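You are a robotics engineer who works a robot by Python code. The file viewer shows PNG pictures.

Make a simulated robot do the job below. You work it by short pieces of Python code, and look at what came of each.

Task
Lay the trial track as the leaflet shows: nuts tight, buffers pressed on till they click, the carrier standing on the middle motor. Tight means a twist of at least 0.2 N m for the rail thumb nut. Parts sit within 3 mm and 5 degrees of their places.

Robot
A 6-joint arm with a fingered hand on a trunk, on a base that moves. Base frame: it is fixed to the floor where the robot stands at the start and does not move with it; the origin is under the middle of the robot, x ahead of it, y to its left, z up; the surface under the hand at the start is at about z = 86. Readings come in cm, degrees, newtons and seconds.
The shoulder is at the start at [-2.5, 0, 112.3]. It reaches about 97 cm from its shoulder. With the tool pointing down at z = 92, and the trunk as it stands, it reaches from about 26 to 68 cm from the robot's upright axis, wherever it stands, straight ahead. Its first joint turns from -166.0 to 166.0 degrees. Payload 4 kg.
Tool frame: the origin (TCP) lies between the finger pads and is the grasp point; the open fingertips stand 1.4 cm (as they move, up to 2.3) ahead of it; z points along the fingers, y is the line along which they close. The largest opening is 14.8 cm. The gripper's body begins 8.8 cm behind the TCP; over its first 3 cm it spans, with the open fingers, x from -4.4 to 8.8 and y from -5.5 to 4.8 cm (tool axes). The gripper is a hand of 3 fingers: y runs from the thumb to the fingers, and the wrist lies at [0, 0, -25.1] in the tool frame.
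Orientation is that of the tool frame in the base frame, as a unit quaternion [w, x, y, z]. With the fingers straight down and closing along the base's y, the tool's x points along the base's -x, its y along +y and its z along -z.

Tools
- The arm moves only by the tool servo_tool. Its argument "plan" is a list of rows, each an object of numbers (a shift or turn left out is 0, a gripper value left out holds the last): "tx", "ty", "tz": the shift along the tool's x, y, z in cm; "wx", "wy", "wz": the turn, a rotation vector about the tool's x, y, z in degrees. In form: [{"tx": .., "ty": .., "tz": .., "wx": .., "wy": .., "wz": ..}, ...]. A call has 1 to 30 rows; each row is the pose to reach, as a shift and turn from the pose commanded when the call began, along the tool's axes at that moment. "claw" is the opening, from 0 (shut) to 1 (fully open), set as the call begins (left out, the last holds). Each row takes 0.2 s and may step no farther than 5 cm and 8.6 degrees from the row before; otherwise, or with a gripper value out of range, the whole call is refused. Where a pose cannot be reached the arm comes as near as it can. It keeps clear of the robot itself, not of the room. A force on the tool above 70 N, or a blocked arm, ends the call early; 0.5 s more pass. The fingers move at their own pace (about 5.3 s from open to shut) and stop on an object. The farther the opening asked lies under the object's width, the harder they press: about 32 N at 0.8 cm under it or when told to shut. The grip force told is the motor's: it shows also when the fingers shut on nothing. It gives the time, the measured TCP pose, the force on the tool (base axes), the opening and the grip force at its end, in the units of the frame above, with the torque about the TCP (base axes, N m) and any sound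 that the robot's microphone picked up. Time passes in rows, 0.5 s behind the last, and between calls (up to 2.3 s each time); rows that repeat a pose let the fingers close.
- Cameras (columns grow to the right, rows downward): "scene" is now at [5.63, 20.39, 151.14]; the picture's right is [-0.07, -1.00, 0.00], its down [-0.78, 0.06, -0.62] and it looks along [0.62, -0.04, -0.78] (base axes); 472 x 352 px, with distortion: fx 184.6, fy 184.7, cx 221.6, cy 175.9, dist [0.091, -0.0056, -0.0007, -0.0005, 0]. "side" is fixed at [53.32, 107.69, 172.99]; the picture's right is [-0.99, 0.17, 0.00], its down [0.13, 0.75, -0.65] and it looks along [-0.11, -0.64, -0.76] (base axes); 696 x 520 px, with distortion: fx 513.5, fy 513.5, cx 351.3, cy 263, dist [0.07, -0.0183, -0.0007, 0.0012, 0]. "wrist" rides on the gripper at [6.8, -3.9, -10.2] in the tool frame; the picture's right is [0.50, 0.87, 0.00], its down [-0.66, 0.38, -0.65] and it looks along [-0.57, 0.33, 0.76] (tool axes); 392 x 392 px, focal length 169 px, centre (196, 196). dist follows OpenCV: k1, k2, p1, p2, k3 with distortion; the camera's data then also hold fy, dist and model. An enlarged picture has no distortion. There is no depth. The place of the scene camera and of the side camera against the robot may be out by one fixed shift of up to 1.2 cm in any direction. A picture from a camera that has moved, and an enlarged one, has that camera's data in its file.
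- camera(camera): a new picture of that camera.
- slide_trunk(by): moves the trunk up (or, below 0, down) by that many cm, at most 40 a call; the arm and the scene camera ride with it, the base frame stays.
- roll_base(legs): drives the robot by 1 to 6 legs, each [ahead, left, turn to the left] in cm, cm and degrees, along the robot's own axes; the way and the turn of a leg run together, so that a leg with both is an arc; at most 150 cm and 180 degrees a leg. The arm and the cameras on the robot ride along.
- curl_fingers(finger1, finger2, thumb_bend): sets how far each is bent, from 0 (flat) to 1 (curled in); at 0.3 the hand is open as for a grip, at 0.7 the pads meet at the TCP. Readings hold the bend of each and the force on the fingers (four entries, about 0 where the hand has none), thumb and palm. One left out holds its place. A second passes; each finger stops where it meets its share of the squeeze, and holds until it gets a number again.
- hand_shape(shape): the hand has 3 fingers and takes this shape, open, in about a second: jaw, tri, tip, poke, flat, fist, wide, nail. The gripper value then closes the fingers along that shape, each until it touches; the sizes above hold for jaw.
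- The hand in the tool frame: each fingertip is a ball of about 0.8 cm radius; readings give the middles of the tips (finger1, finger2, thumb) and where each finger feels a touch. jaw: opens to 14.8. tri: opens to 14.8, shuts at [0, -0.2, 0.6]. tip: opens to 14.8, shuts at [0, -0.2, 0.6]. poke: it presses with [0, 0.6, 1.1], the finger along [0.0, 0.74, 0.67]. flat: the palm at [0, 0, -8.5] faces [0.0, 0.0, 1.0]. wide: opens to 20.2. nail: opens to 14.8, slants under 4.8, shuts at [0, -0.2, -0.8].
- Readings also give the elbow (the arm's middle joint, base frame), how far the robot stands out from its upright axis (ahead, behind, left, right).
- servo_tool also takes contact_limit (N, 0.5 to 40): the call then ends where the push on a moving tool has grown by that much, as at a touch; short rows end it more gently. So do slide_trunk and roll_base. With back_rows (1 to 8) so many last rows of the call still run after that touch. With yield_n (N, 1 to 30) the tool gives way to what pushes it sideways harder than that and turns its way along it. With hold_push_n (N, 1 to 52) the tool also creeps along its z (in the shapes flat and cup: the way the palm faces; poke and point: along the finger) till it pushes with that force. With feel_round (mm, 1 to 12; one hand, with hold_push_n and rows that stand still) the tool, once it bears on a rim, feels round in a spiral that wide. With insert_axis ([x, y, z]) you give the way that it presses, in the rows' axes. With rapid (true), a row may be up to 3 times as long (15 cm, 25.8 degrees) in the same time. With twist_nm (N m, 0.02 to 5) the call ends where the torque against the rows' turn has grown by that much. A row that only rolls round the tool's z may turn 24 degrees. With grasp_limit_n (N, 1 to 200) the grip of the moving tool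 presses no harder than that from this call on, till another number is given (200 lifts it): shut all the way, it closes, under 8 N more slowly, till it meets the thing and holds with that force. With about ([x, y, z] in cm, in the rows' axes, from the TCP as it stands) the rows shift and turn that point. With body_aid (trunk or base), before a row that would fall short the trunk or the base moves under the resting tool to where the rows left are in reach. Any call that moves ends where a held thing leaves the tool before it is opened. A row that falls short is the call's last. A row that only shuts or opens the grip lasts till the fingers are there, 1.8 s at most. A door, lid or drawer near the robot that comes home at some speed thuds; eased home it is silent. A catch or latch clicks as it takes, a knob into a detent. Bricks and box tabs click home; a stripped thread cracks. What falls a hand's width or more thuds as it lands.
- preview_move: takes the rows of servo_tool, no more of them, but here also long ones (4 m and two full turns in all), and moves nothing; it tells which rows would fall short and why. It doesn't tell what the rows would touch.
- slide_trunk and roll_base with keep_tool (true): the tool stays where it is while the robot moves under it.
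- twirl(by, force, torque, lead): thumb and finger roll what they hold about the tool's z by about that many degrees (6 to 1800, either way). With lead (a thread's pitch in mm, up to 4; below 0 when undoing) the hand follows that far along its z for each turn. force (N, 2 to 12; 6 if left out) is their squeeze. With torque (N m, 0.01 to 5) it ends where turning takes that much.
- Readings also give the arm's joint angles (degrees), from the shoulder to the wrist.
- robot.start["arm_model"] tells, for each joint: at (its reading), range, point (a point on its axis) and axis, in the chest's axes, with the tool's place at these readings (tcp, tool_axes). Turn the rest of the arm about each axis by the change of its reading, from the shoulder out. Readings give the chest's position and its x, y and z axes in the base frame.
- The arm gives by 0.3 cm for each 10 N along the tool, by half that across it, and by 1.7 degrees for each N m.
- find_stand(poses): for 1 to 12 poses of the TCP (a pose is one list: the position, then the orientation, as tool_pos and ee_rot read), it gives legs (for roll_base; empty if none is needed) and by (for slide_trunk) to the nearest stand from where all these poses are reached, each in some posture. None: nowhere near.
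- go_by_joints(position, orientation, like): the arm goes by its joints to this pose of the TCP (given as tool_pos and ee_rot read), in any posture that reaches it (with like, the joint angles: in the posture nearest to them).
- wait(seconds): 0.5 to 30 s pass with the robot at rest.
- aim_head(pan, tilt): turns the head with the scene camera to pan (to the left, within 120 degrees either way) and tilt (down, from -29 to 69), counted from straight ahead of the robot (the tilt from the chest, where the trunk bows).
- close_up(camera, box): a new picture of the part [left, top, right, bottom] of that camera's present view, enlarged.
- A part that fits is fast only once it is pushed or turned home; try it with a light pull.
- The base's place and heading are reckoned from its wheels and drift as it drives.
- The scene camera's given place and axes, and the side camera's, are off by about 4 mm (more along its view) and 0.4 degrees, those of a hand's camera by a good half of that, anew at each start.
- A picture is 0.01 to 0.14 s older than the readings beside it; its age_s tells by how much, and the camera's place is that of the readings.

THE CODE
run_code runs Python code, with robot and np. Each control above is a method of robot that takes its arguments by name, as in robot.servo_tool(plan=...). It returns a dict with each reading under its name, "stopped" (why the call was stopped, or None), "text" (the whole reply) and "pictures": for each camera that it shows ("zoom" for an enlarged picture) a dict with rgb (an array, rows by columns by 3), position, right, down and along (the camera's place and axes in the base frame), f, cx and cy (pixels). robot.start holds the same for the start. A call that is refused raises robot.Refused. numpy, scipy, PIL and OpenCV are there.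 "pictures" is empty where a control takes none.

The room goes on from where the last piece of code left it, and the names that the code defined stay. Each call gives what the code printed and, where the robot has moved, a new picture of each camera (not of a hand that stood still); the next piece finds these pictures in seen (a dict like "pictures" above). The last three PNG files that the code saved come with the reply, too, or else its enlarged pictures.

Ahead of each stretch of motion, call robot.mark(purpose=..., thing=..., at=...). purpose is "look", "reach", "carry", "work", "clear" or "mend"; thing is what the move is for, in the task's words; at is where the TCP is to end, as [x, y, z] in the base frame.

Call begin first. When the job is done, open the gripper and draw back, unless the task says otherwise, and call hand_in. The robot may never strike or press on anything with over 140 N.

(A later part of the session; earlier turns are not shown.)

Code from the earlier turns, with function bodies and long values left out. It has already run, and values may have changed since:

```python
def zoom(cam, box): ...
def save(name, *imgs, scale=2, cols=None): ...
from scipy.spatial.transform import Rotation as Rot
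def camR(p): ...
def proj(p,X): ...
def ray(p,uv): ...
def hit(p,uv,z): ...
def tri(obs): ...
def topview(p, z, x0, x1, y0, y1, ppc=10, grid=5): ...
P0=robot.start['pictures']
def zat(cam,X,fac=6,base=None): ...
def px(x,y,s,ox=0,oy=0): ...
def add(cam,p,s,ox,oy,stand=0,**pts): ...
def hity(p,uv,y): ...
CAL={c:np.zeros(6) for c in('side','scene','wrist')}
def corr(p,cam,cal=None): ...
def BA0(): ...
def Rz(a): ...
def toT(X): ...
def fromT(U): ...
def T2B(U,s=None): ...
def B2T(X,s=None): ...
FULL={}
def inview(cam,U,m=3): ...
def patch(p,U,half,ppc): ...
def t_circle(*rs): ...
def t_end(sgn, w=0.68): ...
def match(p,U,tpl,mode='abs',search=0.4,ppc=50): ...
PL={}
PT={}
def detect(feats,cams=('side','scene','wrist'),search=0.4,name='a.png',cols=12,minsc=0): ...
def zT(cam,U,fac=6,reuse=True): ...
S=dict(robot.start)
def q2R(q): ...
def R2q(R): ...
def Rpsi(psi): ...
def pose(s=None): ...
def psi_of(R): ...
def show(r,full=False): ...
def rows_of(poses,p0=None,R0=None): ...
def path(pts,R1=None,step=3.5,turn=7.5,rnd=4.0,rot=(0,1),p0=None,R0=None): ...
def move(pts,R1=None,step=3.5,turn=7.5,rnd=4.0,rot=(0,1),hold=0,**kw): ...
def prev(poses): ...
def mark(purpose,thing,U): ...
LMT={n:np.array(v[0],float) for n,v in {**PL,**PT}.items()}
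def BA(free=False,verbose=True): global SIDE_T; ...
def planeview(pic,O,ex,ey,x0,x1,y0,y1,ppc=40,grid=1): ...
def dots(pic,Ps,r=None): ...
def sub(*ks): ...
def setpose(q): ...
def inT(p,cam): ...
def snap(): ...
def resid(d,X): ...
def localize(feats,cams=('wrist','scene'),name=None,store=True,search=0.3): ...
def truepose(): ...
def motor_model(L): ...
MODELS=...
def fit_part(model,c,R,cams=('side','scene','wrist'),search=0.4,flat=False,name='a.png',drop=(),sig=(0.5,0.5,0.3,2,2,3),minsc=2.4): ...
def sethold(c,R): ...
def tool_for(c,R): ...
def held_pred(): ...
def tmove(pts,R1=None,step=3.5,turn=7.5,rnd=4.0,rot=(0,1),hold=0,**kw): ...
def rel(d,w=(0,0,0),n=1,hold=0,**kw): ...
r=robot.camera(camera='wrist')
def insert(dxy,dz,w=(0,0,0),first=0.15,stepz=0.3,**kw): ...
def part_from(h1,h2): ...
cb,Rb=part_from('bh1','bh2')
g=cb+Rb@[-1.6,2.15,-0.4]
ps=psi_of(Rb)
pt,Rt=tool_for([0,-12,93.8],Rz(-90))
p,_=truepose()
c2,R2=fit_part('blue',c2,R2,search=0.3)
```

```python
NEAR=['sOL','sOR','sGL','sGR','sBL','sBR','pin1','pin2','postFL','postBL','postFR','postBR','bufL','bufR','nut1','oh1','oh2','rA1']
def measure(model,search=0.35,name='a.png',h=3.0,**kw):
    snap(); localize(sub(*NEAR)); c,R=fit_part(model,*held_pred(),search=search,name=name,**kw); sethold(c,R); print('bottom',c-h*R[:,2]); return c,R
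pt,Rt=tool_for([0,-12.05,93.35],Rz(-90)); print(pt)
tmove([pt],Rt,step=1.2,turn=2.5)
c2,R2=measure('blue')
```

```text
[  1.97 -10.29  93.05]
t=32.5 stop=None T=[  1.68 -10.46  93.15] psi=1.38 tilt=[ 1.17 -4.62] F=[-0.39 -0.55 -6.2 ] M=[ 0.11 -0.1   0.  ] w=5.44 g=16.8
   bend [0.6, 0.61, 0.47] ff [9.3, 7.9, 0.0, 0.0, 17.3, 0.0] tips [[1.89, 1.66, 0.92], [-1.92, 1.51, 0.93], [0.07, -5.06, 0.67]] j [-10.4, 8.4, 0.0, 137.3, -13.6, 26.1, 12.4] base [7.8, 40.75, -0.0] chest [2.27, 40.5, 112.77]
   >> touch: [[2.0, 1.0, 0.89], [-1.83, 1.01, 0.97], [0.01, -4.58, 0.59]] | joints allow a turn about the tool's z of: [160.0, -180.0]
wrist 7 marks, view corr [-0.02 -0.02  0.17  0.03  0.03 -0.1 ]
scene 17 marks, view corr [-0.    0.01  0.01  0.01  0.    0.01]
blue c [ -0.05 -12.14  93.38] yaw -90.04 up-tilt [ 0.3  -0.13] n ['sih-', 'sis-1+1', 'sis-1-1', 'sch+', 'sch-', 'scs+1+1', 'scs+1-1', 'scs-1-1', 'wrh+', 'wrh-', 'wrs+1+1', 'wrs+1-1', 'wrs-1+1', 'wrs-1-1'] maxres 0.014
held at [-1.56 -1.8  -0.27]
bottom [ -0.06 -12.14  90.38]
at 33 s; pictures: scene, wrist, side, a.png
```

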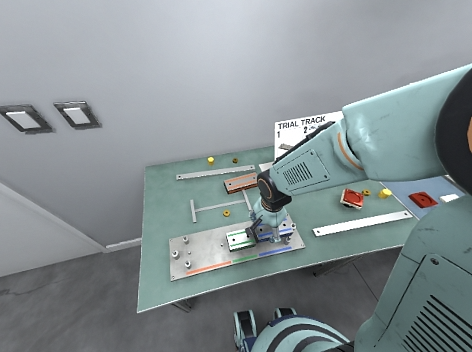

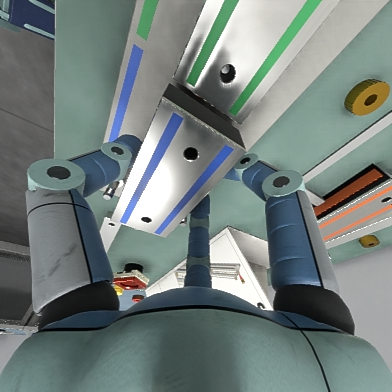

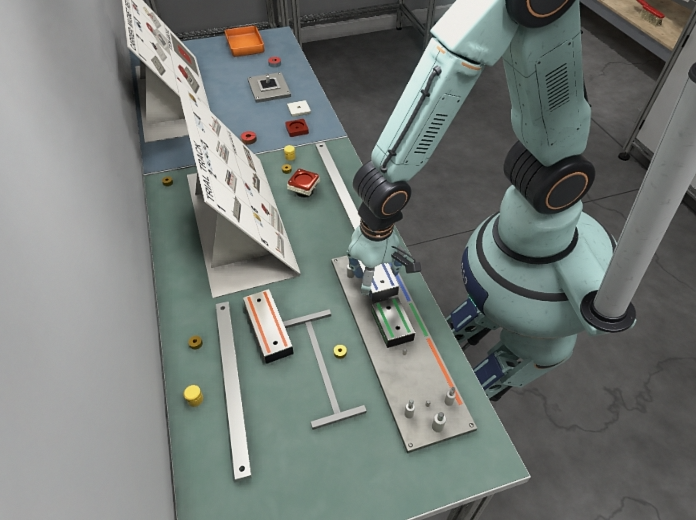

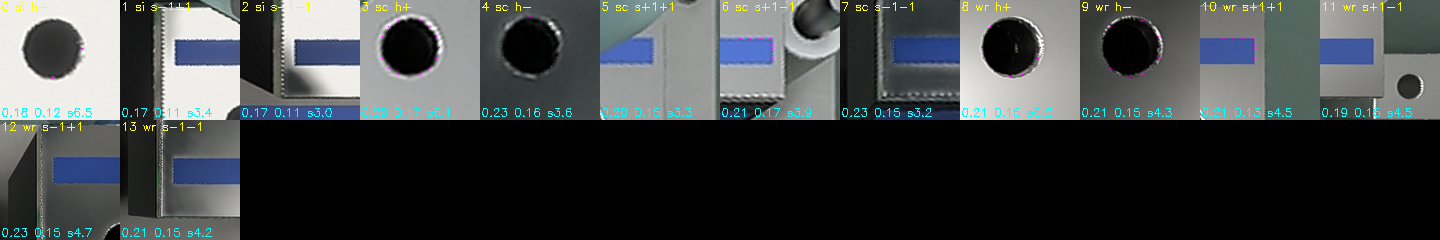

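```python
Rraw=q2R(robot.start['ee_rot']).T@camR(P0['wrist']); traw=q2R(robot.start['ee_rot']).T@(P0['wrist']['position']-robot.start['tool_pos'])
Rc=Rraw@Rot.from_rotvec(np.radians(CAL['wrist'][3:])).as_matrix(); print(np.round(Rc,4).tolist(),traw,traw+Rraw@CAL['wrist'][:3])
al=np.arccos(Rc[2,2]); print(np.degrees(al))
RM=np.array([[0.5,0.8660254,0],[-0.8660254*np.cos(al),0.5*np.cos(al),-np.sin(al)],[-0.8660254*np.sin(al),0.5*np.sin(al),np.cos(al)]]).T; TM=np.array([6.83,-3.94,-10.18])
def truepose():
    R=camR(FULL['wrist'])@RM.T; return FULL['wrist']['position']-R@TM,R
print(truepose()[0],pose()[0]); sethold(c2,R2)
insert([0.06,0.11],3.75,stepz=0.45,contact_limit=9)
c2,R2=measure('blue')
```

```text
[[0.5005, -0.6559, -0.5651], [0.8657, 0.3783, 0.3277], [-0.0012, -0.6533, 0.7571]] [  7.1   -3.98 -10.23] [  6.92  -3.97 -10.1 ]
40.78813076423274
[  1.84 -10.63  92.97] [  1.68 -10.46  93.15]
held at [-1.49 -1.92 -0.34]
t=34.6 stop=None T=[  1.83 -10.35  89.66] psi=1.38 tilt=[ 1.17 -4.62] F=[0.11 0.08 1.9 ] M=[ 0.07 -0.03 -0.02] w=5.43 g=17.1
   bend [0.6, 0.61, 0.47] ff [9.5, 8.0, 0.0, 0.1, 17.8, 0.0] tips [[1.89, 1.66, 0.92], [-1.82, 1.51, 0.85], [0.07, -5.06, 0.67]] j [-10.4, 14.2, 0.0, 137.9, -17.6, 20.0, 16.8] base [7.79, 40.75, -0.0] chest [2.18, 40.58, 112.75]
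   >> touch: [[1.99, 0.87, 0.93], [-1.84, 0.95, 0.96], [0.02, -4.6, 0.55]] | joints allow a turn about the tool's z of: [150.0, -190.0]
wrist 4 marks, view corr [ 0.04  0.07 -0.03 -0.06  0.03 -0.04]
scene 17 marks, view corr [-0.01 -0.02  0.01 -0.01  0.01  0.01]
blue c [ -0.01 -12.04  89.96] yaw -90.01 up-tilt [ 0.07 -0.01] n ['sih-', 'sis-1+1', 'sis-1-1', 'sch+', 'sch-', 'scs+1+1', 'scs+1-1', 'scs-1-1', 'wrh+', 'wrh-', 'wrs+1+1', 'wrs+1-1', 'wrs-1+1', 'wrs-1-1'] maxres 0.025
held at [-1.5  -1.92 -0.39]
bottom [ -0.01 -12.04  86.96]
at 35 s; pictures: scene, wrist, side, a.png
```

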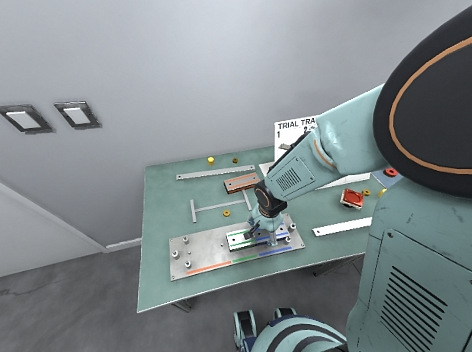

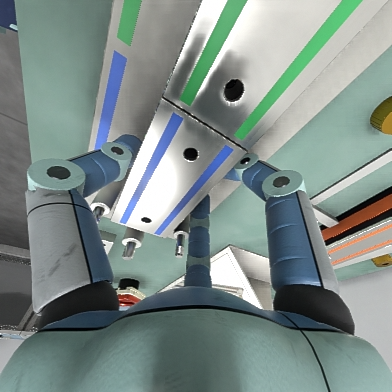

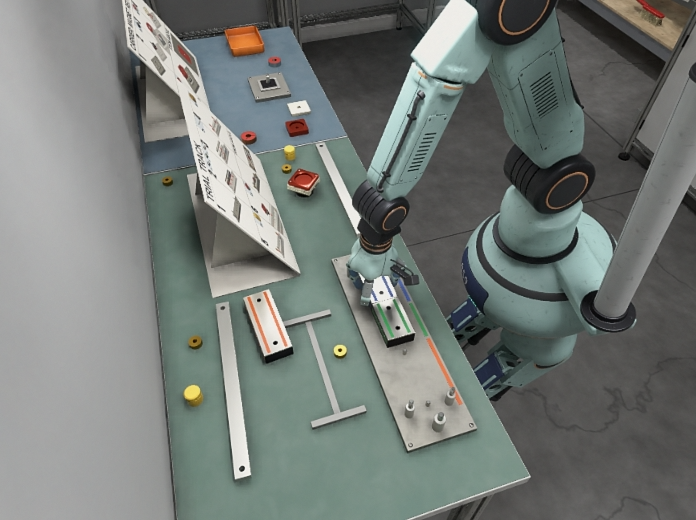

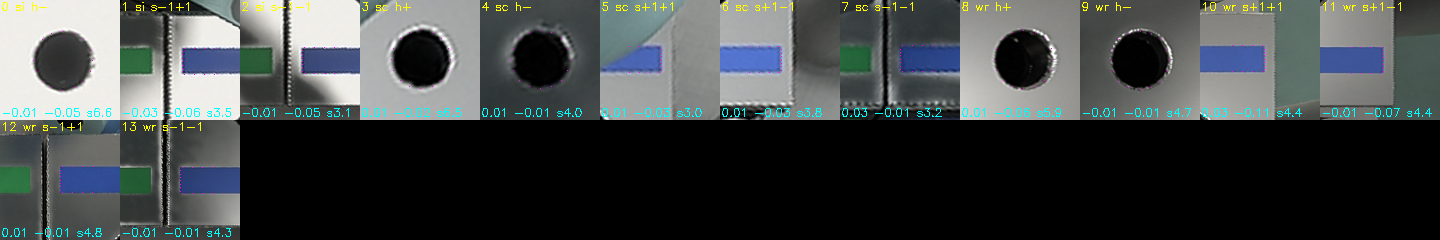

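```python
p,_=pose()
mark("clear","blue motor",[p[0],p[1],94])
show(robot.curl_fingers(finger1=0.54,finger2=0.54,thumb_bend=0.39))
co,Ro=part_from('oh1','oh2')
g=co+Ro@[0,2.2,-0.3]; ps=psi_of(Ro); print(g,ps)
mark("reach","orange motor",g)
move([[p[0],p[1],95],[g[0],g[1],95],[g[0],g[1],90.9]],Rpsi(ps),rnd=1.8,rot=(0.12,0.9))
for n_ in('oh1','oh2'): PT.pop(n_)
for n_ in('pin5','pin6'): PL.pop(n_)
snap(); localize({**sub('nut1','nut2','rB1','rB2','sOL','sBR','bufL')}); c2,R2=fit_part('orange',co,Ro,flat=True)
print(truepose()[0],psi_of(truepose()[1]))
assert np.linalg.norm(c2-co)<0.15
```

```text
t=35.8 stop=None T=[  1.88 -10.19  89.4 ] psi=1.54 tilt=[ 1.25 -4.7 ] F=[0.48 0.53 0.3 ] M=[-0.02 -0.06  0.  ] w=7.56 g=0.1
   bend [0.54, 0.54, 0.41] ff [0.0, 0.0, 0.1, 0.0, 0.0, 0.0] tips [[3.24, 1.93, 0.59], [-3.22, 1.9, 0.64], [-0.02, -6.53, 0.63]] j [-10.5, 14.7, 0.0, 137.8, -18.2, 19.9, 17.4] base [7.8, 40.75, -0.0] chest [2.19, 40.57, 112.74]
   >> mean force: [-0.17, -0.07, 0.07]
[25.86 -9.16 88.45] 5.211257132630028
t=38.6 stop=None T=[25.76 -9.26 90.77] psi=5.24 tilt=[0.09 0.24] F=[-0.26  0.95  0.2 ] M=[ 0.01 -0.01 -0.01] w=7.51 g=0.1
   bend [0.54, 0.54, 0.41] ff [0.0, 0.0, 0.0, 0.0, 0.1, 0.0] tips [[3.3, 1.81, 0.61], [-3.22, 1.9, 0.64], [-0.02, -6.53, 0.63]] j [-8.7, 37.4, 0.0, 86.9, -1.3, 48.0, -4.5] base [7.8, 40.75, -0.0] chest [2.2, 40.58, 112.74]
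   >> joints allow a turn about the tool's z of: [170.0, -160.0]
wrist 1 marks, view corr [0. 0. 0. 0. 0. 0.]
scene 6 marks, view corr [-0.01  0.01 -0.    0.01  0.01  0.01]
orange c [23.66 -9.34 88.77] yaw -84.68 up-tilt [ 0. -0.] n ['sih-', 'sis-1+1', 'sis-1-1', 'sch+', 'sch-', 'scs+1+1', 'scs+1-1', 'scs-1+1', 'scs-1-1', 'wrh-', 'wrs-1+1', 'wrs-1-1'] maxres 0.087
[25.78 -9.43 90.55] 5.446427863696193
at 39 s; pictures: scene, wrist, side, a.png
```

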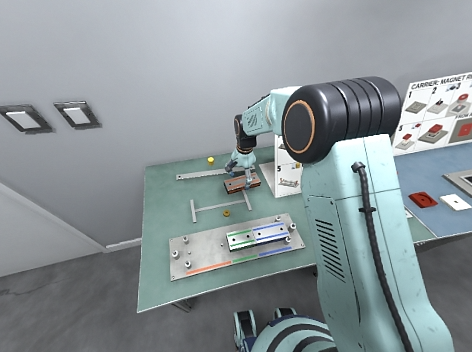

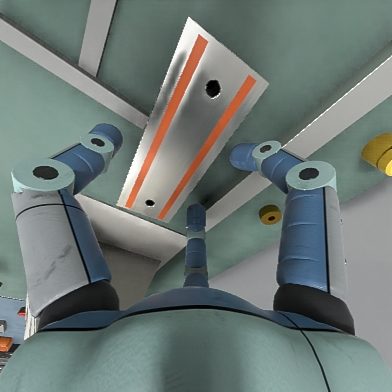

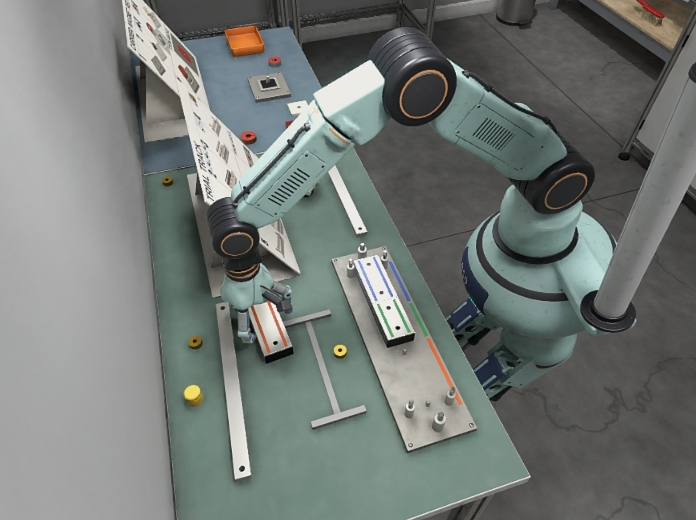

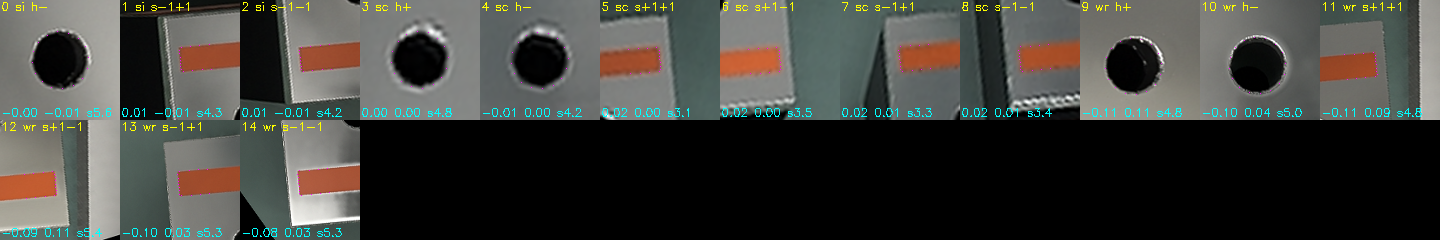

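```python
insert([-0.02,0.28],2.15,w=(0,0,-0.2),first=0.4,stepz=0.9,contact_limit=6)
assert not S['stopped']
show(robot.curl_fingers(finger1=0.68,finger2=0.68,thumb_bend=0.5))
snap(); localize({**sub('nut1','nut2','rB1','rB2')},cams=('wrist',)); c2,R2=fit_part('orange',co,Ro,search=0.7,cams=('wrist',),name=None); sethold(c2,R2)
assert min(S['finger forces'][:2])>6 and np.linalg.norm(c2-co)<0.7
pt,Rt=tool_for([0,10.5,93.8],Rot.from_euler('y',-2,degrees=True).as_matrix()@Rz(-90)); print(pt,psi_of(Rt))
mark("carry","orange motor",pt-[0,0,3.85])
p,_=truepose()
tmove([[p[0],p[1],97],[pt[0],pt[1],97],[pt[0],pt[1],95.5]],Rt,rnd=4.5,rot=(0.1,0.9))
c2,R2=measure('orange',search=0.5,sig=(.5,.5,.5,6,6,3))
```

```text
t=39.9 stop=None T=[25.77 -8.95 88.69] psi=5.24 tilt=[0.09 0.24] F=[-0.93 -0.16  0.  ] M=[-0.01  0.01  0.01] w=7.51 g=0.1
   bend [0.54, 0.54, 0.41] ff [0.0, 0.0, 0.1, 0.0, 0.0, 0.1] tips [[3.3, 1.81, 0.61], [-3.22, 1.9, 0.64], [-0.02, -6.53, 0.63]] j [-8.9, 39.3, 0.0, 87.1, -1.4, 45.9, -4.1] base [7.8, 40.75, -0.0] chest [2.2, 40.57, 112.74]
   >> joints allow a turn about the tool's z of: [170.0, -170.0]
t=41.1 stop=None T=[25.75 -9.06 88.91] psi=5.40 tilt=[0.41 0.23] F=[-3.4 -0.4  2. ] M=[ 0.02 -0.19 -0.02] w=5.39 g=22.7
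   bend [0.58, 0.58, 0.49] ff [10.6, 10.0, 0.0, 0.1, 23.6, 0.0] tips [[1.93, 1.93, 1.08], [-1.99, 2.02, 1.12], [-0.05, -4.69, 0.61]] j [-8.9, 39.1, 0.0, 87.5, -1.4, 45.5, -4.2] base [7.79, 40.75, -0.0] chest [2.15, 40.56, 112.74]
   >> mean force: [-1.41, -0.4, 0.4] | touch: [[2.05, 1.4, 1.07], [-2.02, 1.4, 1.05], [-0.04, -4.14, 0.52]]
wrist 0 marks, view corr [0. 0. 0. 0. 0. 0.]
orange c [24.41 -9.22 88.7 ] yaw -84.62 up-tilt [0.83 0.14] n ['wrh+', 'wrh-', 'wrs+1+1', 'wrs+1-1', 'wrs-1+1', 'wrs-1-1'] maxres 0.034
held at [ 0.02 -1.47 -0.08]
Traceback (most recent call last):
  File "code27", line 6, in <module>
    assert min(S['finger forces'][:2])>6 and np.linalg.norm(c2-co)<0.7
           ^^^^^^^^^^^^^^^^^^^^^^^^^^^^^^^^^^^^^^^^^^^^^^^^^^^^^^^^^^^
AssertionError
at 41 s; pictures: scene, wrist, side, 599_zoom.png, 600_zoom.png, 601_zoom.png
```

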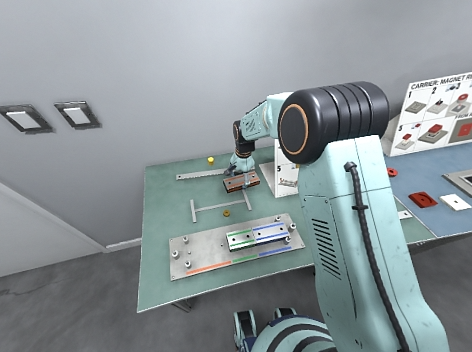

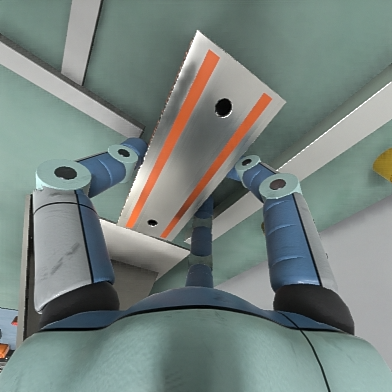

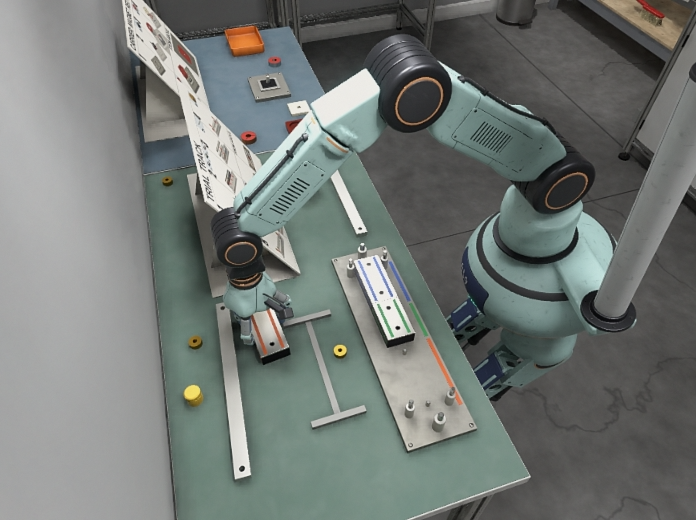

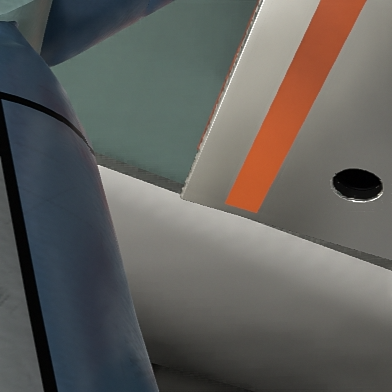

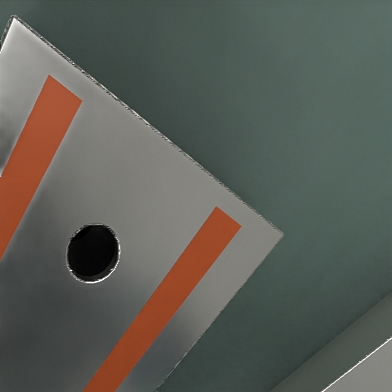

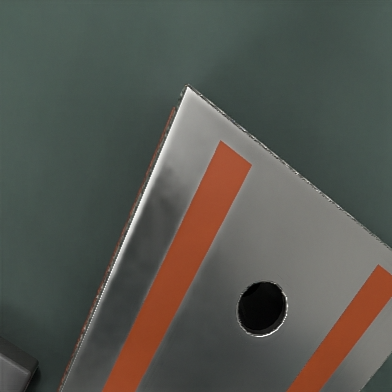

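```python
pt,Rt=tool_for([0,10.5,93.8],Rot.from_euler('y',-2,degrees=True).as_matrix()@Rz(-90)); print(pt,psi_of(Rt))
mark("carry","orange motor",pt-[0,0,3.85])
p,_=truepose()
tmove([[p[0],p[1],97.5],[pt[0],pt[1],97.5],[pt[0],pt[1],95.8]],Rt,rnd=4.5,rot=(0.1,0.9))
c2,R2=measure('orange',search=0.5,sig=(.5,.5,.5,6,6,3))
```

```text
[ 1.47 10.48 93.81] 0.08566454914204594
t=44.3 stop=None T=[ 1.66 10.82 96.02] psi=-0.30 tilt=[2.93 0.1 ] F=[-0.19 -0.58 -7.3 ] M=[ 0.03 -0.08  0.02] w=5.39 g=22.8
   bend [0.57, 0.57, 0.51] ff [11.3, 11.0, 0.0, 0.0, 22.3, 0.0] tips [[2.11, 2.14, 1.2], [-2.03, 2.16, 1.07], [0.02, -4.39, 0.6]] j [-42.1, 11.2, 0.0, 127.7, -12.2, 33.4, 43.4] base [7.8, 40.75, -0.0] chest [2.22, 40.59, 112.74]
   >> touch: [[2.15, 1.71, 1.07], [-2.02, 1.68, 1.12], [0.04, -3.87, 0.57]] | joints allow a turn about the tool's z of: [130.0, -210.0]
wrist 5 marks, view corr [ 0.03 -0.03  0.07  0.03  0.01  0.04]
scene 13 marks, view corr [ 0.    0.01  0.02  0.   -0.01  0.01]
orange c [ 0.45 10.58 95.89] yaw -89.90 up-tilt [-0.1  -0.03] n ['sih-', 'sis-1+1', 'sis-1-1', 'sch+', 'sch-', 'scs+1+1', 'scs+1-1', 'scs-1-1', 'wrh+', 'wrh-', 'wrs+1+1', 'wrs+1-1', 'wrs-1+1', 'wrs-1-1'] maxres 0.018
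held at [ 0.02 -1.18 -0.04]
bottom [ 0.46 10.59 92.89]
at 44 s; pictures: scene, wrist, side, a.png
```

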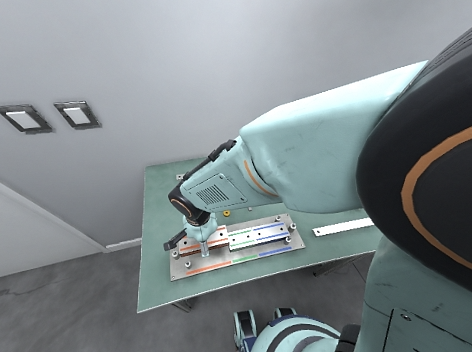

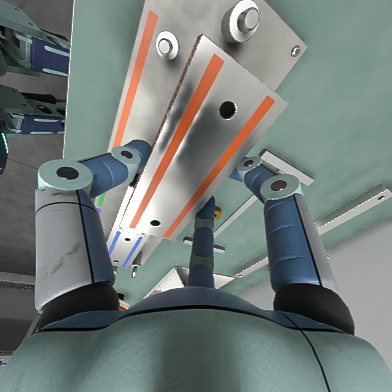

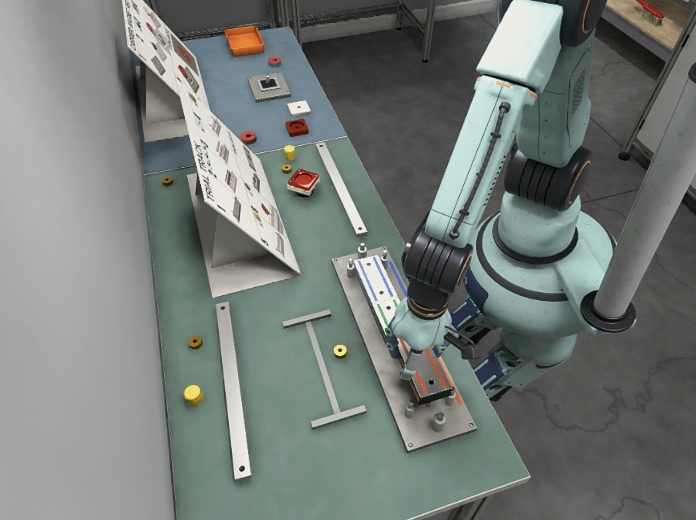

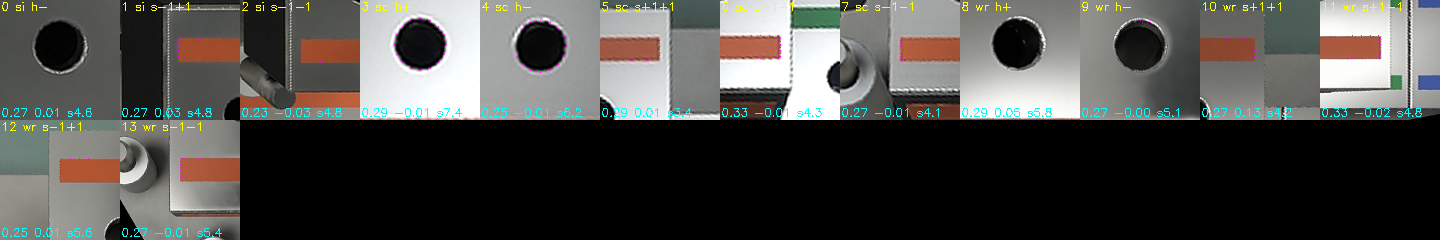

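```python
pt,Rt=tool_for([0,10.52,93.35],Rz(-90)); print(pt)
tmove([pt+[0,0,1.6],pt],Rt,step=1.2,turn=2.5,rnd=0.5)
c2,R2=measure('orange')
e=np.array([0,10.5])-(c2-3*R2[:,2])[:2]; ey=-90-np.degrees(np.arctan2(R2[1,0],R2[0,0])); print(e,ey)
if np.abs(e).max()<0.25 and abs(ey)<1:
    insert(e,c2[2]-89.95+0.35,w=(0,0,ey),stepz=0.45,contact_limit=10)
    c2,R2=measure('orange')
```

```text
[ 1.18 10.5  93.37]
t=45.3 stop=None T=[ 1.1  10.72 93.55] psi=-0.13 tilt=[2.93 0.1 ] F=[ 0.31  0.05 -7.1 ] M=[-0.01 -0.06 -0.04] w=5.39 g=22.7
   bend [0.57, 0.57, 0.51] ff [11.2, 11.0, 0.0, 0.1, 22.3, 0.0] tips [[2.11, 2.14, 1.2], [-2.03, 2.16, 1.07], [0.02, -4.39, 0.6]] j [-42.0, 14.0, 0.0, 129.3, -13.8, 29.1, 45.1] base [7.8, 40.75, -0.0] chest [2.22, 40.6, 112.74]
   >> touch: [[2.08, 1.71, 1.1], [-1.95, 1.7, 1.09], [-0.05, -3.88, 0.57]] | joints allow a turn about the tool's z of: [120.0, -210.0]
wrist 5 marks, view corr [-0.13 -0.01  0.05  0.07 -0.04  0.01]
scene 11 marks, view corr [ 0.03  0.02 -0.01  0.03 -0.01  0.03]
orange c [-0.   10.51 93.39] yaw -89.92 up-tilt [ 0.05 -0.02] n ['sih-', 'sis-1+1', 'sis-1-1', 'sch+', 'sch-', 'scs+1+1', 'scs+1-1', 'scs-1-1', 'wrh+', 'wrh-', 'wrs+1+1', 'wrs+1-1', 'wrs-1+1', 'wrs-1-1'] maxres 0.013
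held at [ 0.02 -1.18 -0.04]
bottom [-0.   10.52 90.39]
[ 0.   -0.02] -0.07670868745718451
t=48.1 stop=stopped in row 10: the force on the tool changed by as much as was asked; the commanded pose now lies on the row's line, as far along as the tool got T=[ 1.13 10.79 90.17] psi=-0.14 tilt=[3.11 0.25] F=[-0.85 -0.28 -4.2 ] M=[ 0.01 -0.11 -0.01] w=5.39 g=22.5
   bend [0.57, 0.57, 0.51] ff [11.4, 11.1, 0.0, 0.0, 23.0, 0.0] tips [[2.11, 2.14, 1.2], [-2.03, 2.16, 1.07], [-0.04, -4.23, 0.6]] j [-41.6, 18.9, 0.0, 130.1, -16.8, 23.5, 48.1] base [7.79, 40.75, -0.0] chest [2.2, 40.59, 112.74]
   >> touch: [[2.11, 1.77, 1.16], [-2.02, 1.7, 1.09], [0.0, -3.92, 0.52]] | joints allow a turn about the tool's z of: [120.0, -220.0] | stopped in row 10: the force on the tool changed by as much as was asked; the commanded pose now lies on the row's line, as far along as the tool got
wrist 5 marks, view corr [ 0.04  0.01  0.09 -0.05  0.01 -0.04]
scene 11 marks, view corr [ 0.    0.02 -0.01  0.03 -0.    0.02]
orange c [ 0.03 10.55 89.96] yaw -89.84 up-tilt [0.04 0.05] n ['sih-', 'sis-1+1', 'sis-1-1', 'sch+', 'sch-', 'scs+1+1', 'scs+1-1', 'scs-1-1', 'wrh+', 'wrh-', 'wrs+1+1', 'wrs+1-1', 'wrs-1+1', 'wrs-1-1'] maxres 0.021
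held at [ 0.03 -1.13 -0.07]
bottom [ 0.03 10.55 86.96]
at 48 s; pictures: scene, wrist, side, a.png
```

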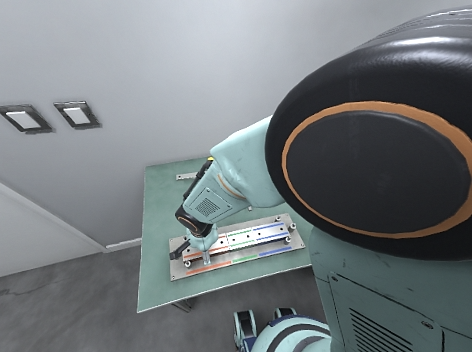

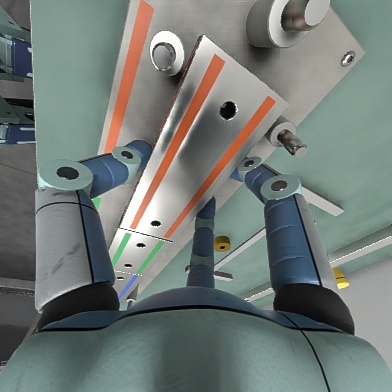

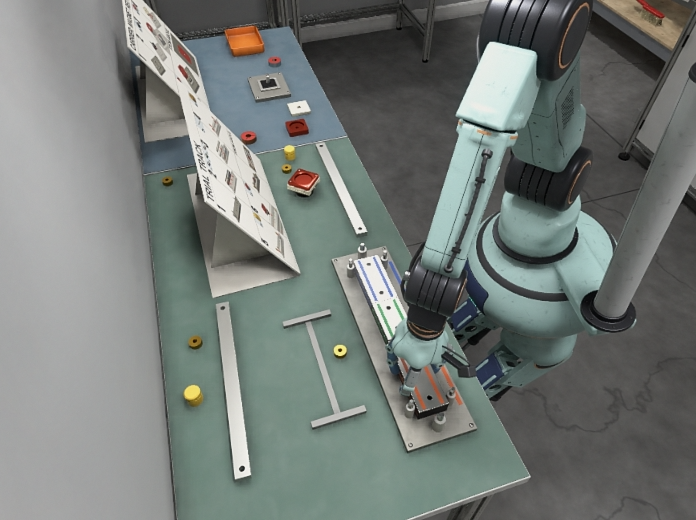

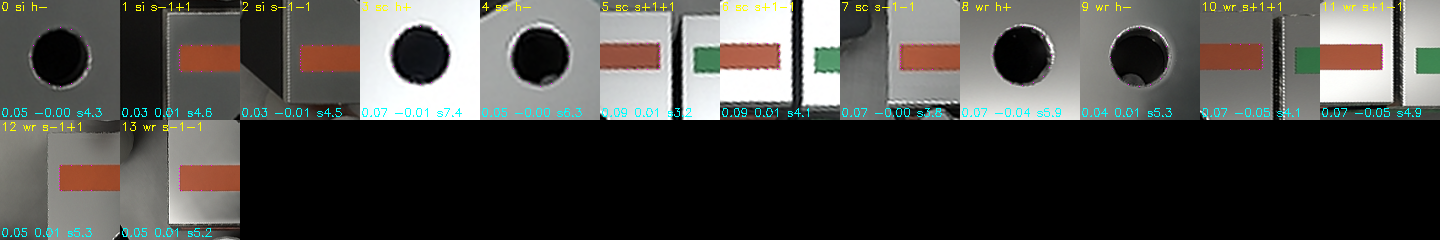

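```python
p,_=pose()
mark("clear","orange motor",[p[0]+0.6,p[1]-0.3,94])
show(robot.curl_fingers(finger1=0.555,finger2=0.54,thumb_bend=0.39))
p,R=pose()
show(robot.servo_tool(plan=rows_of([(p+d,R) for d in np.array([[0.55,-0.3,0.1],[0.65,-0.4,1.2],[0.9,-0.5,2.8],[1.5,-0.7,4.0]])])))
cr,Rr=part_from('rB1','rB2')
g=cr+Rr@[0,0.8,0.2]; ps=psi_of(Rr); print(g,ps)
mark("reach","far rail",g)
move([[g[0],g[1],93.5],[g[0],g[1],89.6]],Rpsi(ps),rnd=2,rot=(0,0.9),claw=0.4)
for n_ in('rB1','rB2'): PT.pop(n_)
for n_ in('pin1','pin2'): PL.pop(n_)
snap(); localize({**sub('nut1','nut2','sOL','sOR','sBR','sBL','bufL','bufR','postBL','postBR','scBL','scBR')}); c2,R2=fit_part('rail',cr,Rr,flat=True)
print(truepose()[0],psi_of(truepose()[1]))
MOT={}
for nm,v in(('orange',10.5),('green',-1.5),('blue',-12)): MOT[nm]=fit_part(nm,[0,v,89.95],Rz(-90),cams=('side','scene'),name=None)
```

```text
t=49.4 stop=None T=[ 1.15 10.74 90.03] psi=-0.14 tilt=[2.86 0.19] F=[ 1.55 -0.44  0.  ] M=[ 0.05 -0.03 -0.02] w=7.66 g=0.9
   bend [0.56, 0.54, 0.41] ff [1.3, 0.2, 0.0, 0.0, 0.0, 0.0] tips [[2.05, 2.35, 1.19], [-2.59, 2.37, 1.09], [0.1, -6.59, 0.62]] j [-41.5, 18.9, 0.0, 130.1, -16.5, 23.5, 47.8] base [7.8, 40.75, -0.0] chest [2.2, 40.58, 112.74]
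   >> mean force: [1.21, 0.02, -1.13] | touch: [[2.15, 1.6, 1.26], -, -]
t=50.7 stop=None T=[ 2.6  10.06 94.05] psi=-0.13 tilt=[2.77 0.11] F=[0.58 0.52 0.2 ] M=[-0.02  0.03 -0.02] w=7.42 g=0.1
   bend [0.55, 0.54, 0.41] ff [0.0, 0.0, 0.1, 0.1, 0.0, 0.0] tips [[2.98, 1.8, 0.72], [-3.21, 2.02, 0.65], [0.1, -6.59, 0.62]] j [-40.0, 14.1, 0.0, 127.5, -12.5, 30.5, 41.8] base [7.8, 40.75, -0.0] chest [2.19, 40.57, 112.74]
   >> joints allow a turn about the tool's z of: [130.0, -210.0]
[33.29  0.12 87.35] -3.2448638793222018
t=53.7 stop=None T=[33.23 -0.17 89.66] psi=-3.62 tilt=[-0.11 -0.23] F=[-0.03 -0.2  -0.2 ] M=[ 0.02 -0.02 -0.03] w=6.01 g=0.1
   bend [0.54, 0.54, 0.54] ff [0.0, 0.0, 0.0, 0.0, 0.0, 0.0] tips [[3.32, 1.88, 0.61], [-3.2, 1.92, 0.59], [0.0, -3.81, 0.56]] j [-16.8, 50.8, 0.0, 62.0, -2.7, 59.9, 13.1] base [7.8, 40.75, -0.0] chest [2.21, 40.57, 112.74]
   >> joints allow a turn about the tool's z of: [160.0, -180.0]
wrist 0 marks, view corr [0. 0. 0. 0. 0. 0.]
scene 8 marks, view corr [-0.02  0.    0.01  0.    0.01  0.  ]
rail c [32.4   0.17 87.16] yaw -93.55 up-tilt [0.   0.01] n ['sih-', 'sch-', 'wrh+'] maxres 0.040
[33.14 -0.53 89.55] -3.594704400282103
orange c [-0.04 10.55 89.97] yaw -90.00 up-tilt [0.   0.08] n ['sih+', 'sih-', 'sis+1+1', 'sis+1-1', 'sis-1+1', 'sis-1-1', 'sch+', 'sch-', 'scs+1+1', 'scs+1-1', 'scs-1+1', 'scs-1-1'] maxres 0.014
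green c [-0.02 -1.54 89.96] yaw -89.85 up-tilt [ 0.2  -0.14] n ['sih+', 'sih-', 'sis+1+1', 'sis+1-1', 'sis-1+1', 'sis-1-1', 'sch+', 'sch-', 'scs+1+1', 'scs+1-1', 'scs-1+1', 'scs-1-1'] maxres 0.010
blue c [ -0.01 -12.04  89.95] yaw -89.98 up-tilt [ 0.22 -0.01] n ['sih+', 'sih-', 'sis+1+1', 'sis+1-1', 'sis-1+1', 'sis-1-1', 'sch-', 'scs-1+1', 'scs-1-1'] maxres 0.009
at 54 s; pictures: scene, wrist, side, a.png
```

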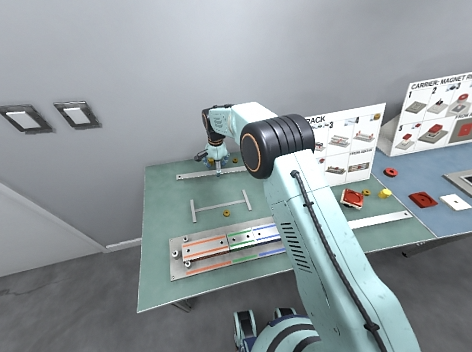

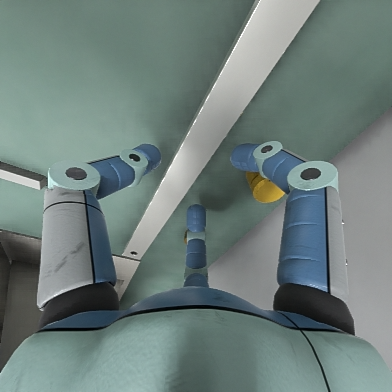

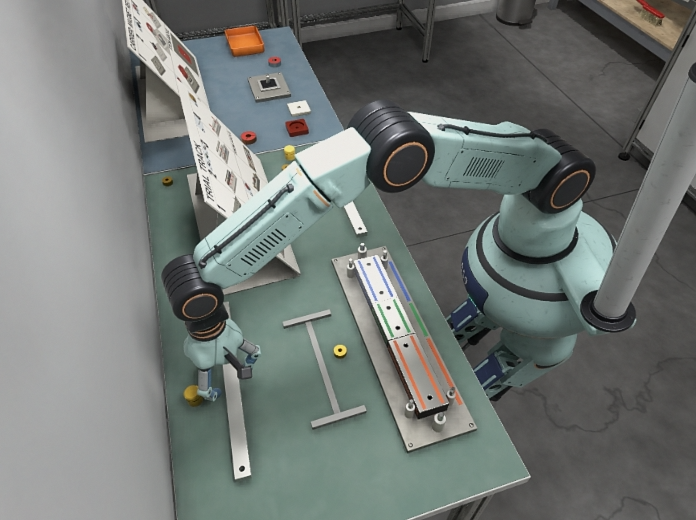

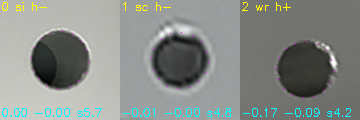

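```python
ML={}
for nm,(c,R) in MOT.items():
    R=Rz(np.degrees(np.arctan2(R[1,0],R[0,0]))); c=np.array([c[0],c[1],89.96]); A=R[:2,:2]
    for n_,(x,t,m_) in MODELS[nm].items():
        ML[nm[0]+n_]=(c+R@np.array(x),(t[0]@A.T,t[1]@A.T),m_); LMT[nm[0]+n_]=ML[nm[0]+n_][0]
PL.update(ML)
insert([-0.05,0.45],2.25,w=(0,0,0.35),first=0.5,stepz=0.7,contact_limit=5)
assert not S['stopped']
show(robot.servo_tool(plan=[{}],claw=0.1,grasp_limit_n=22))
snap(); c2,R2=fit_part('rail',cr,Rr,search=0.7,flat=True); sethold(c2,R2)
```

```text
t=55.5 stop=stopped in row 4: the force on the tool changed by as much as was asked; the commanded pose now lies on the row's line, as far along as the tool got T=[33.31  0.39 87.53] psi=-3.14 tilt=[ 0.07 -0.09] F=[0.19 0.58 1.6 ] M=[ 0.01 -0.03  0.03] w=6.03 g=0.0
   bend [0.54, 0.54, 0.54] ff [0.5, 0.0, 0.0, 0.0, 0.0, 0.0] tips [[3.31, 1.95, 0.48], [-3.2, 1.92, 0.59], [0.0, -3.81, 0.56]] j [-17.2, 52.7, 0.0, 62.0, -2.8, 58.0, 13.1] base [7.8, 40.75, -0.0] chest [2.18, 40.57, 112.74]
   >> touch: [[3.25, 1.83, 1.45], -, -] | joints allow a turn about the tool's z of: [160.0, -180.0] | stopped in row 4: the force on the tool changed by as much as was asked; the commanded pose now lies on the row's line, as far along as the tool got
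Traceback (most recent call last):
  File "code31", line 9, in <module>
    assert not S['stopped']
           ^^^^^^^^^^^^^^^^
AssertionError
at 56 s; pictures: scene, wrist, side
```

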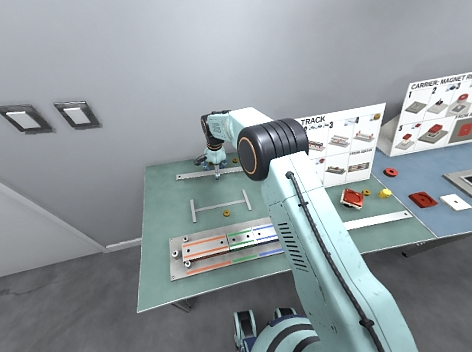

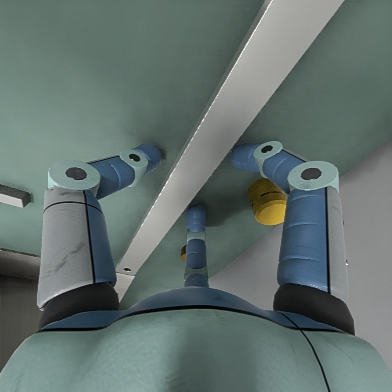

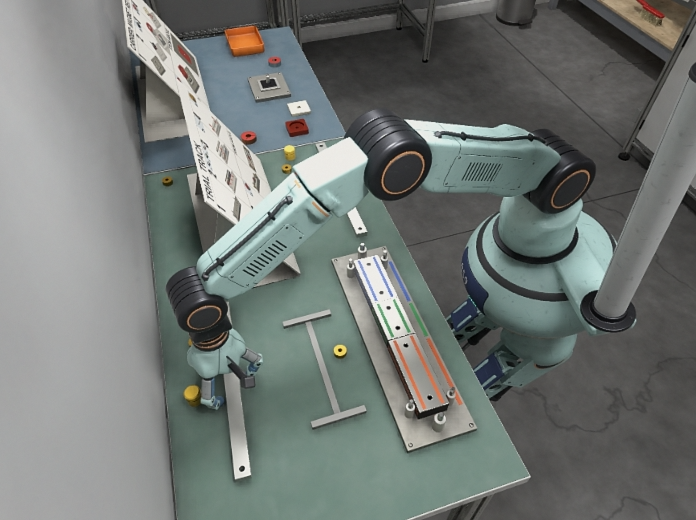

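```python
show(robot.servo_tool(plan=[{'tz':-0.12}]*7,claw=0.1,grasp_limit_n=22))
snap(); c2,R2=fit_part('rail',cr,Rr,search=0.7,flat=True); sethold(c2,R2)
o,R=FULL['wrist']['raw']; Rt=R@Rraw.T; print('traw now',Rt.T@(o-S['tool_pos']),traw, truepose()[0])
```

```text
t=57.2 stop=None T=[33.24  0.34 87.69] psi=-3.14 tilt=[-0.02 -0.16] F=[ 0.46  0.34 -0.4 ] M=[ 0.    0.   -0.01] w=3.01 g=21.9
   bend [0.7, 0.7, 0.61] ff [11.9, 12.6, 0.0, 0.0, 23.3, 0.0] tips [[0.95, 1.11, 0.11], [-0.57, 1.2, 0.18], [-0.01, -2.5, 0.64]] j [-17.2, 52.5, 0.0, 62.2, -2.9, 58.0, 13.2] base [7.8, 40.75, -0.0] chest [2.2, 40.58, 112.74]
   >> mean force: [0.29, 0.26, 0.23] | touch: [[0.69, 0.58, 0.33], [-0.61, 0.56, 0.43], [0.0, -2.0, 0.6]] | joints allow a turn about the tool's z of: [160.0, -180.0]
rail c [32.32  0.16 87.18] yaw -93.43 up-tilt [0. 0.] n ['sih-', 'sch-', 'wrh+'] maxres 0.024
held at [-0.04 -0.77  0.31]
traw now [  6.81  -4.11 -10.1 ] [  7.1   -3.98 -10.23] [33.09  0.15 87.49]
at 57 s; pictures: scene, wrist, side, a.png
```

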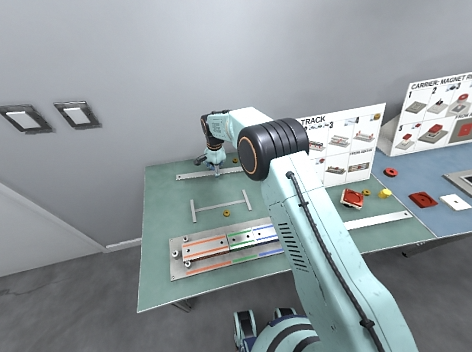

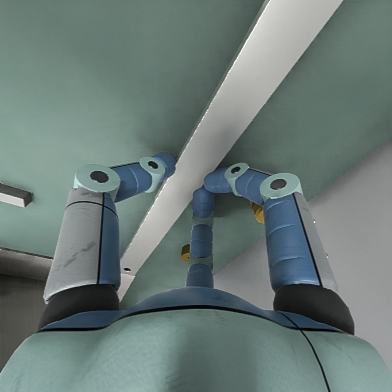

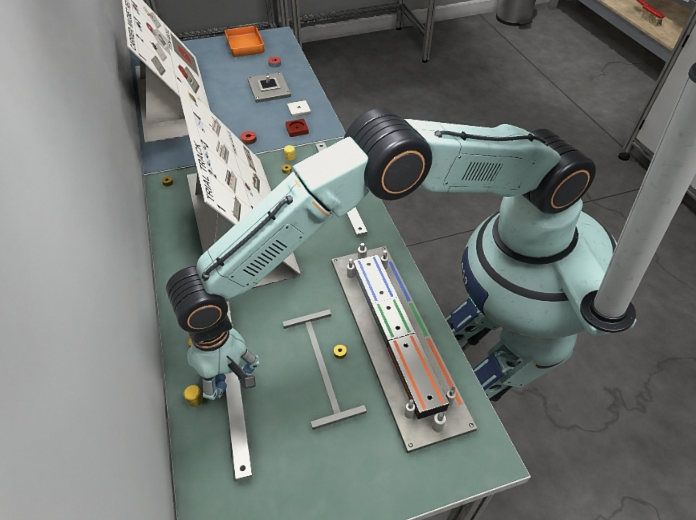

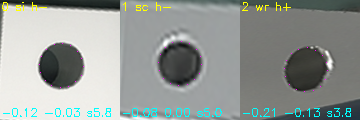

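```python
mark("mend","far rail",truepose()[0]-[0,0,0.28])
show(robot.curl_fingers(finger1=0.555,finger2=0.555,thumb_bend=0.56))
rel([-0.15,0,-0.28])
show(robot.curl_fingers(finger1=0.615,finger2=0.615,thumb_bend=0.665))
snap(); c2,R2=fit_part('rail',c2,R2,search=0.8,flat=True); sethold(c2,R2); print(truepose()[0])
```

```text
t=58.5 stop=None T=[33.25  0.24 87.77] psi=-3.14 tilt=[-0.02 -0.16] F=[0.23 0.17 0.3 ] M=[ 0.02 -0.    0.02] w=4.52 g=0.0
   bend [0.55, 0.55, 0.56] ff [0.0, 0.0, 0.0, 0.0, 0.1, 0.0] tips [[3.18, 1.79, 0.47], [-3.15, 1.76, 0.49], [0.03, -3.4, 0.69]] j [-17.2, 52.4, 0.0, 62.2, -2.9, 58.0, 13.1] base [7.8, 40.75, -0.0] chest [2.19, 40.57, 112.74]
   >> mean force: [-0.11, -0.05, -0.06]
t=59.2 stop=None T=[33.12  0.41 87.63] psi=-3.22 tilt=[ 0.23 -0.11] F=[-0.09  0.72  2.7 ] M=[ 0.03 -0.07 -0.01] w=4.57 g=1.7
   bend [0.55, 0.55, 0.56] ff [2.3, 1.2, 0.0, 0.0, 0.0, 0.1] tips [[3.09, 1.86, 0.52], [-3.08, 1.79, 0.61], [0.03, -3.4, 0.69]] j [-17.2, 52.4, 0.0, 62.7, -2.8, 57.4, 13.1] base [7.8, 40.75, -0.0] chest [2.17, 40.57, 112.75]
   >> touch: [[3.05, 1.57, 1.46], [-3.18, 1.56, 1.52], -] | joints allow a turn about the tool's z of: [160.0, -180.0]
t=60.5 stop=None T=[33.16  0.4  87.77] psi=-3.14 tilt=[ 0.23 -0.11] F=[-1.58  0.95  8.6 ] M=[ 0.03 -0.13  0.07] w=2.95 g=15.7
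   bend [0.58, 0.58, 0.64] ff [11.2, 10.3, 0.1, 0.0, 10.3, 0.0] tips [[2.37, 1.55, 0.87], [-2.39, 1.55, 0.97], [-0.07, -2.17, 0.82]] j [-17.3, 52.1, 0.0, 62.8, -2.8, 57.5, 13.1] base [7.8, 40.75, -0.0] chest [2.1, 40.44, 112.63]
   >> mean force: [-0.83, 0.12, 7.97] | touch: [[2.47, 1.14, 1.45], [-2.47, 1.04, 1.18], [-0.04, -1.74, 0.76]]
rail c [32.54  0.2  87.18] yaw -93.11 up-tilt [0.   0.01] n ['sih-', 'sch-', 'wrh+'] maxres 0.006
held at [ 0.05 -0.37  0.48]
[32.91  0.13 87.67]
at 60 s; pictures: scene, wrist, side, a.png
```

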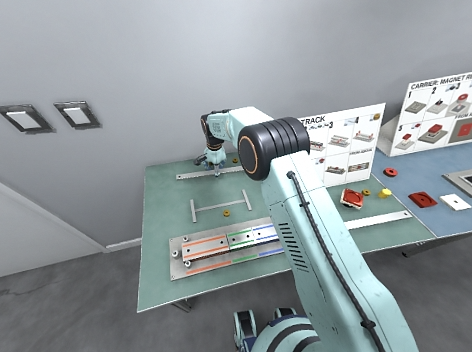

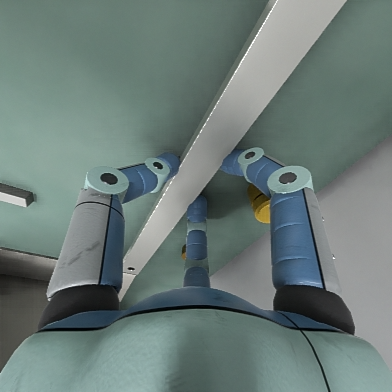

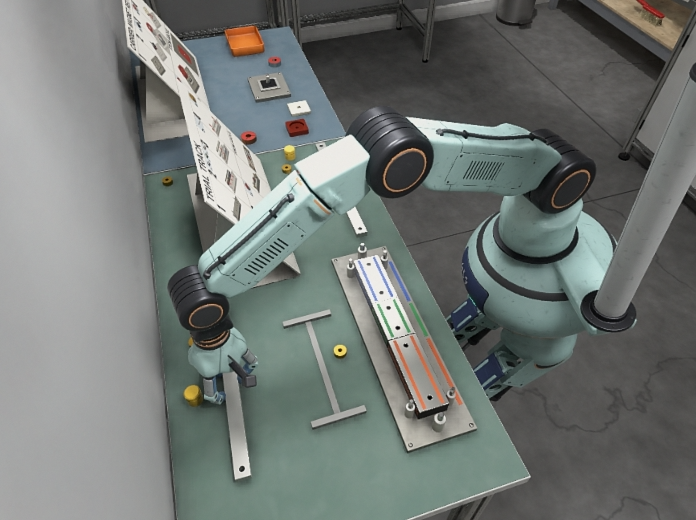

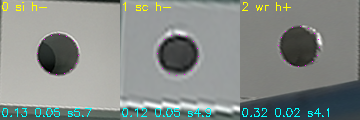

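```python
mark("carry","far rail",[4.2,0,91.8])
rel([0,0,1.5],n=3)
snap(); c2,R2=fit_part('rail',*held_pred(),search=0.7,sig=(.3,.3,.3,3,3,3)); sethold(c2,R2); print(truepose()[0])
```

```text
t=61.6 stop=None T=[33.05  0.33 88.91] psi=-3.14 tilt=[ 0.07 -0.09] F=[ 0.73  0.8  -3.5 ] M=[0.02 0.01 0.04] w=2.97 g=9.3
   bend [0.58, 0.58, 0.67] ff [3.9, 4.4, 0.0, 0.0, 8.3, 0.0] tips [[2.24, 1.88, 0.88], [-2.39, 1.55, 0.97], [-0.09, -2.09, 1.0]] j [-17.2, 51.2, 0.0, 62.7, -2.8, 58.8, 13.1] base [7.8, 40.75, -0.0] chest [2.27, 40.57, 112.64]
   >> touch: [[2.3, 1.29, 0.83], [-2.4, 0.99, 0.86], [-0.01, -1.51, 1.02]] | joints allow a turn about the tool's z of: [160.0, -180.0]
rail c [32.76  0.   88.15] yaw -95.46 up-tilt [0.29 0.32] n ['sih-', 'sch-'] maxres 0.004
held at [-0.14 -0.31  0.49]
[33.08  0.13 88.64]
at 62 s; pictures: scene, wrist, side, a.png
```

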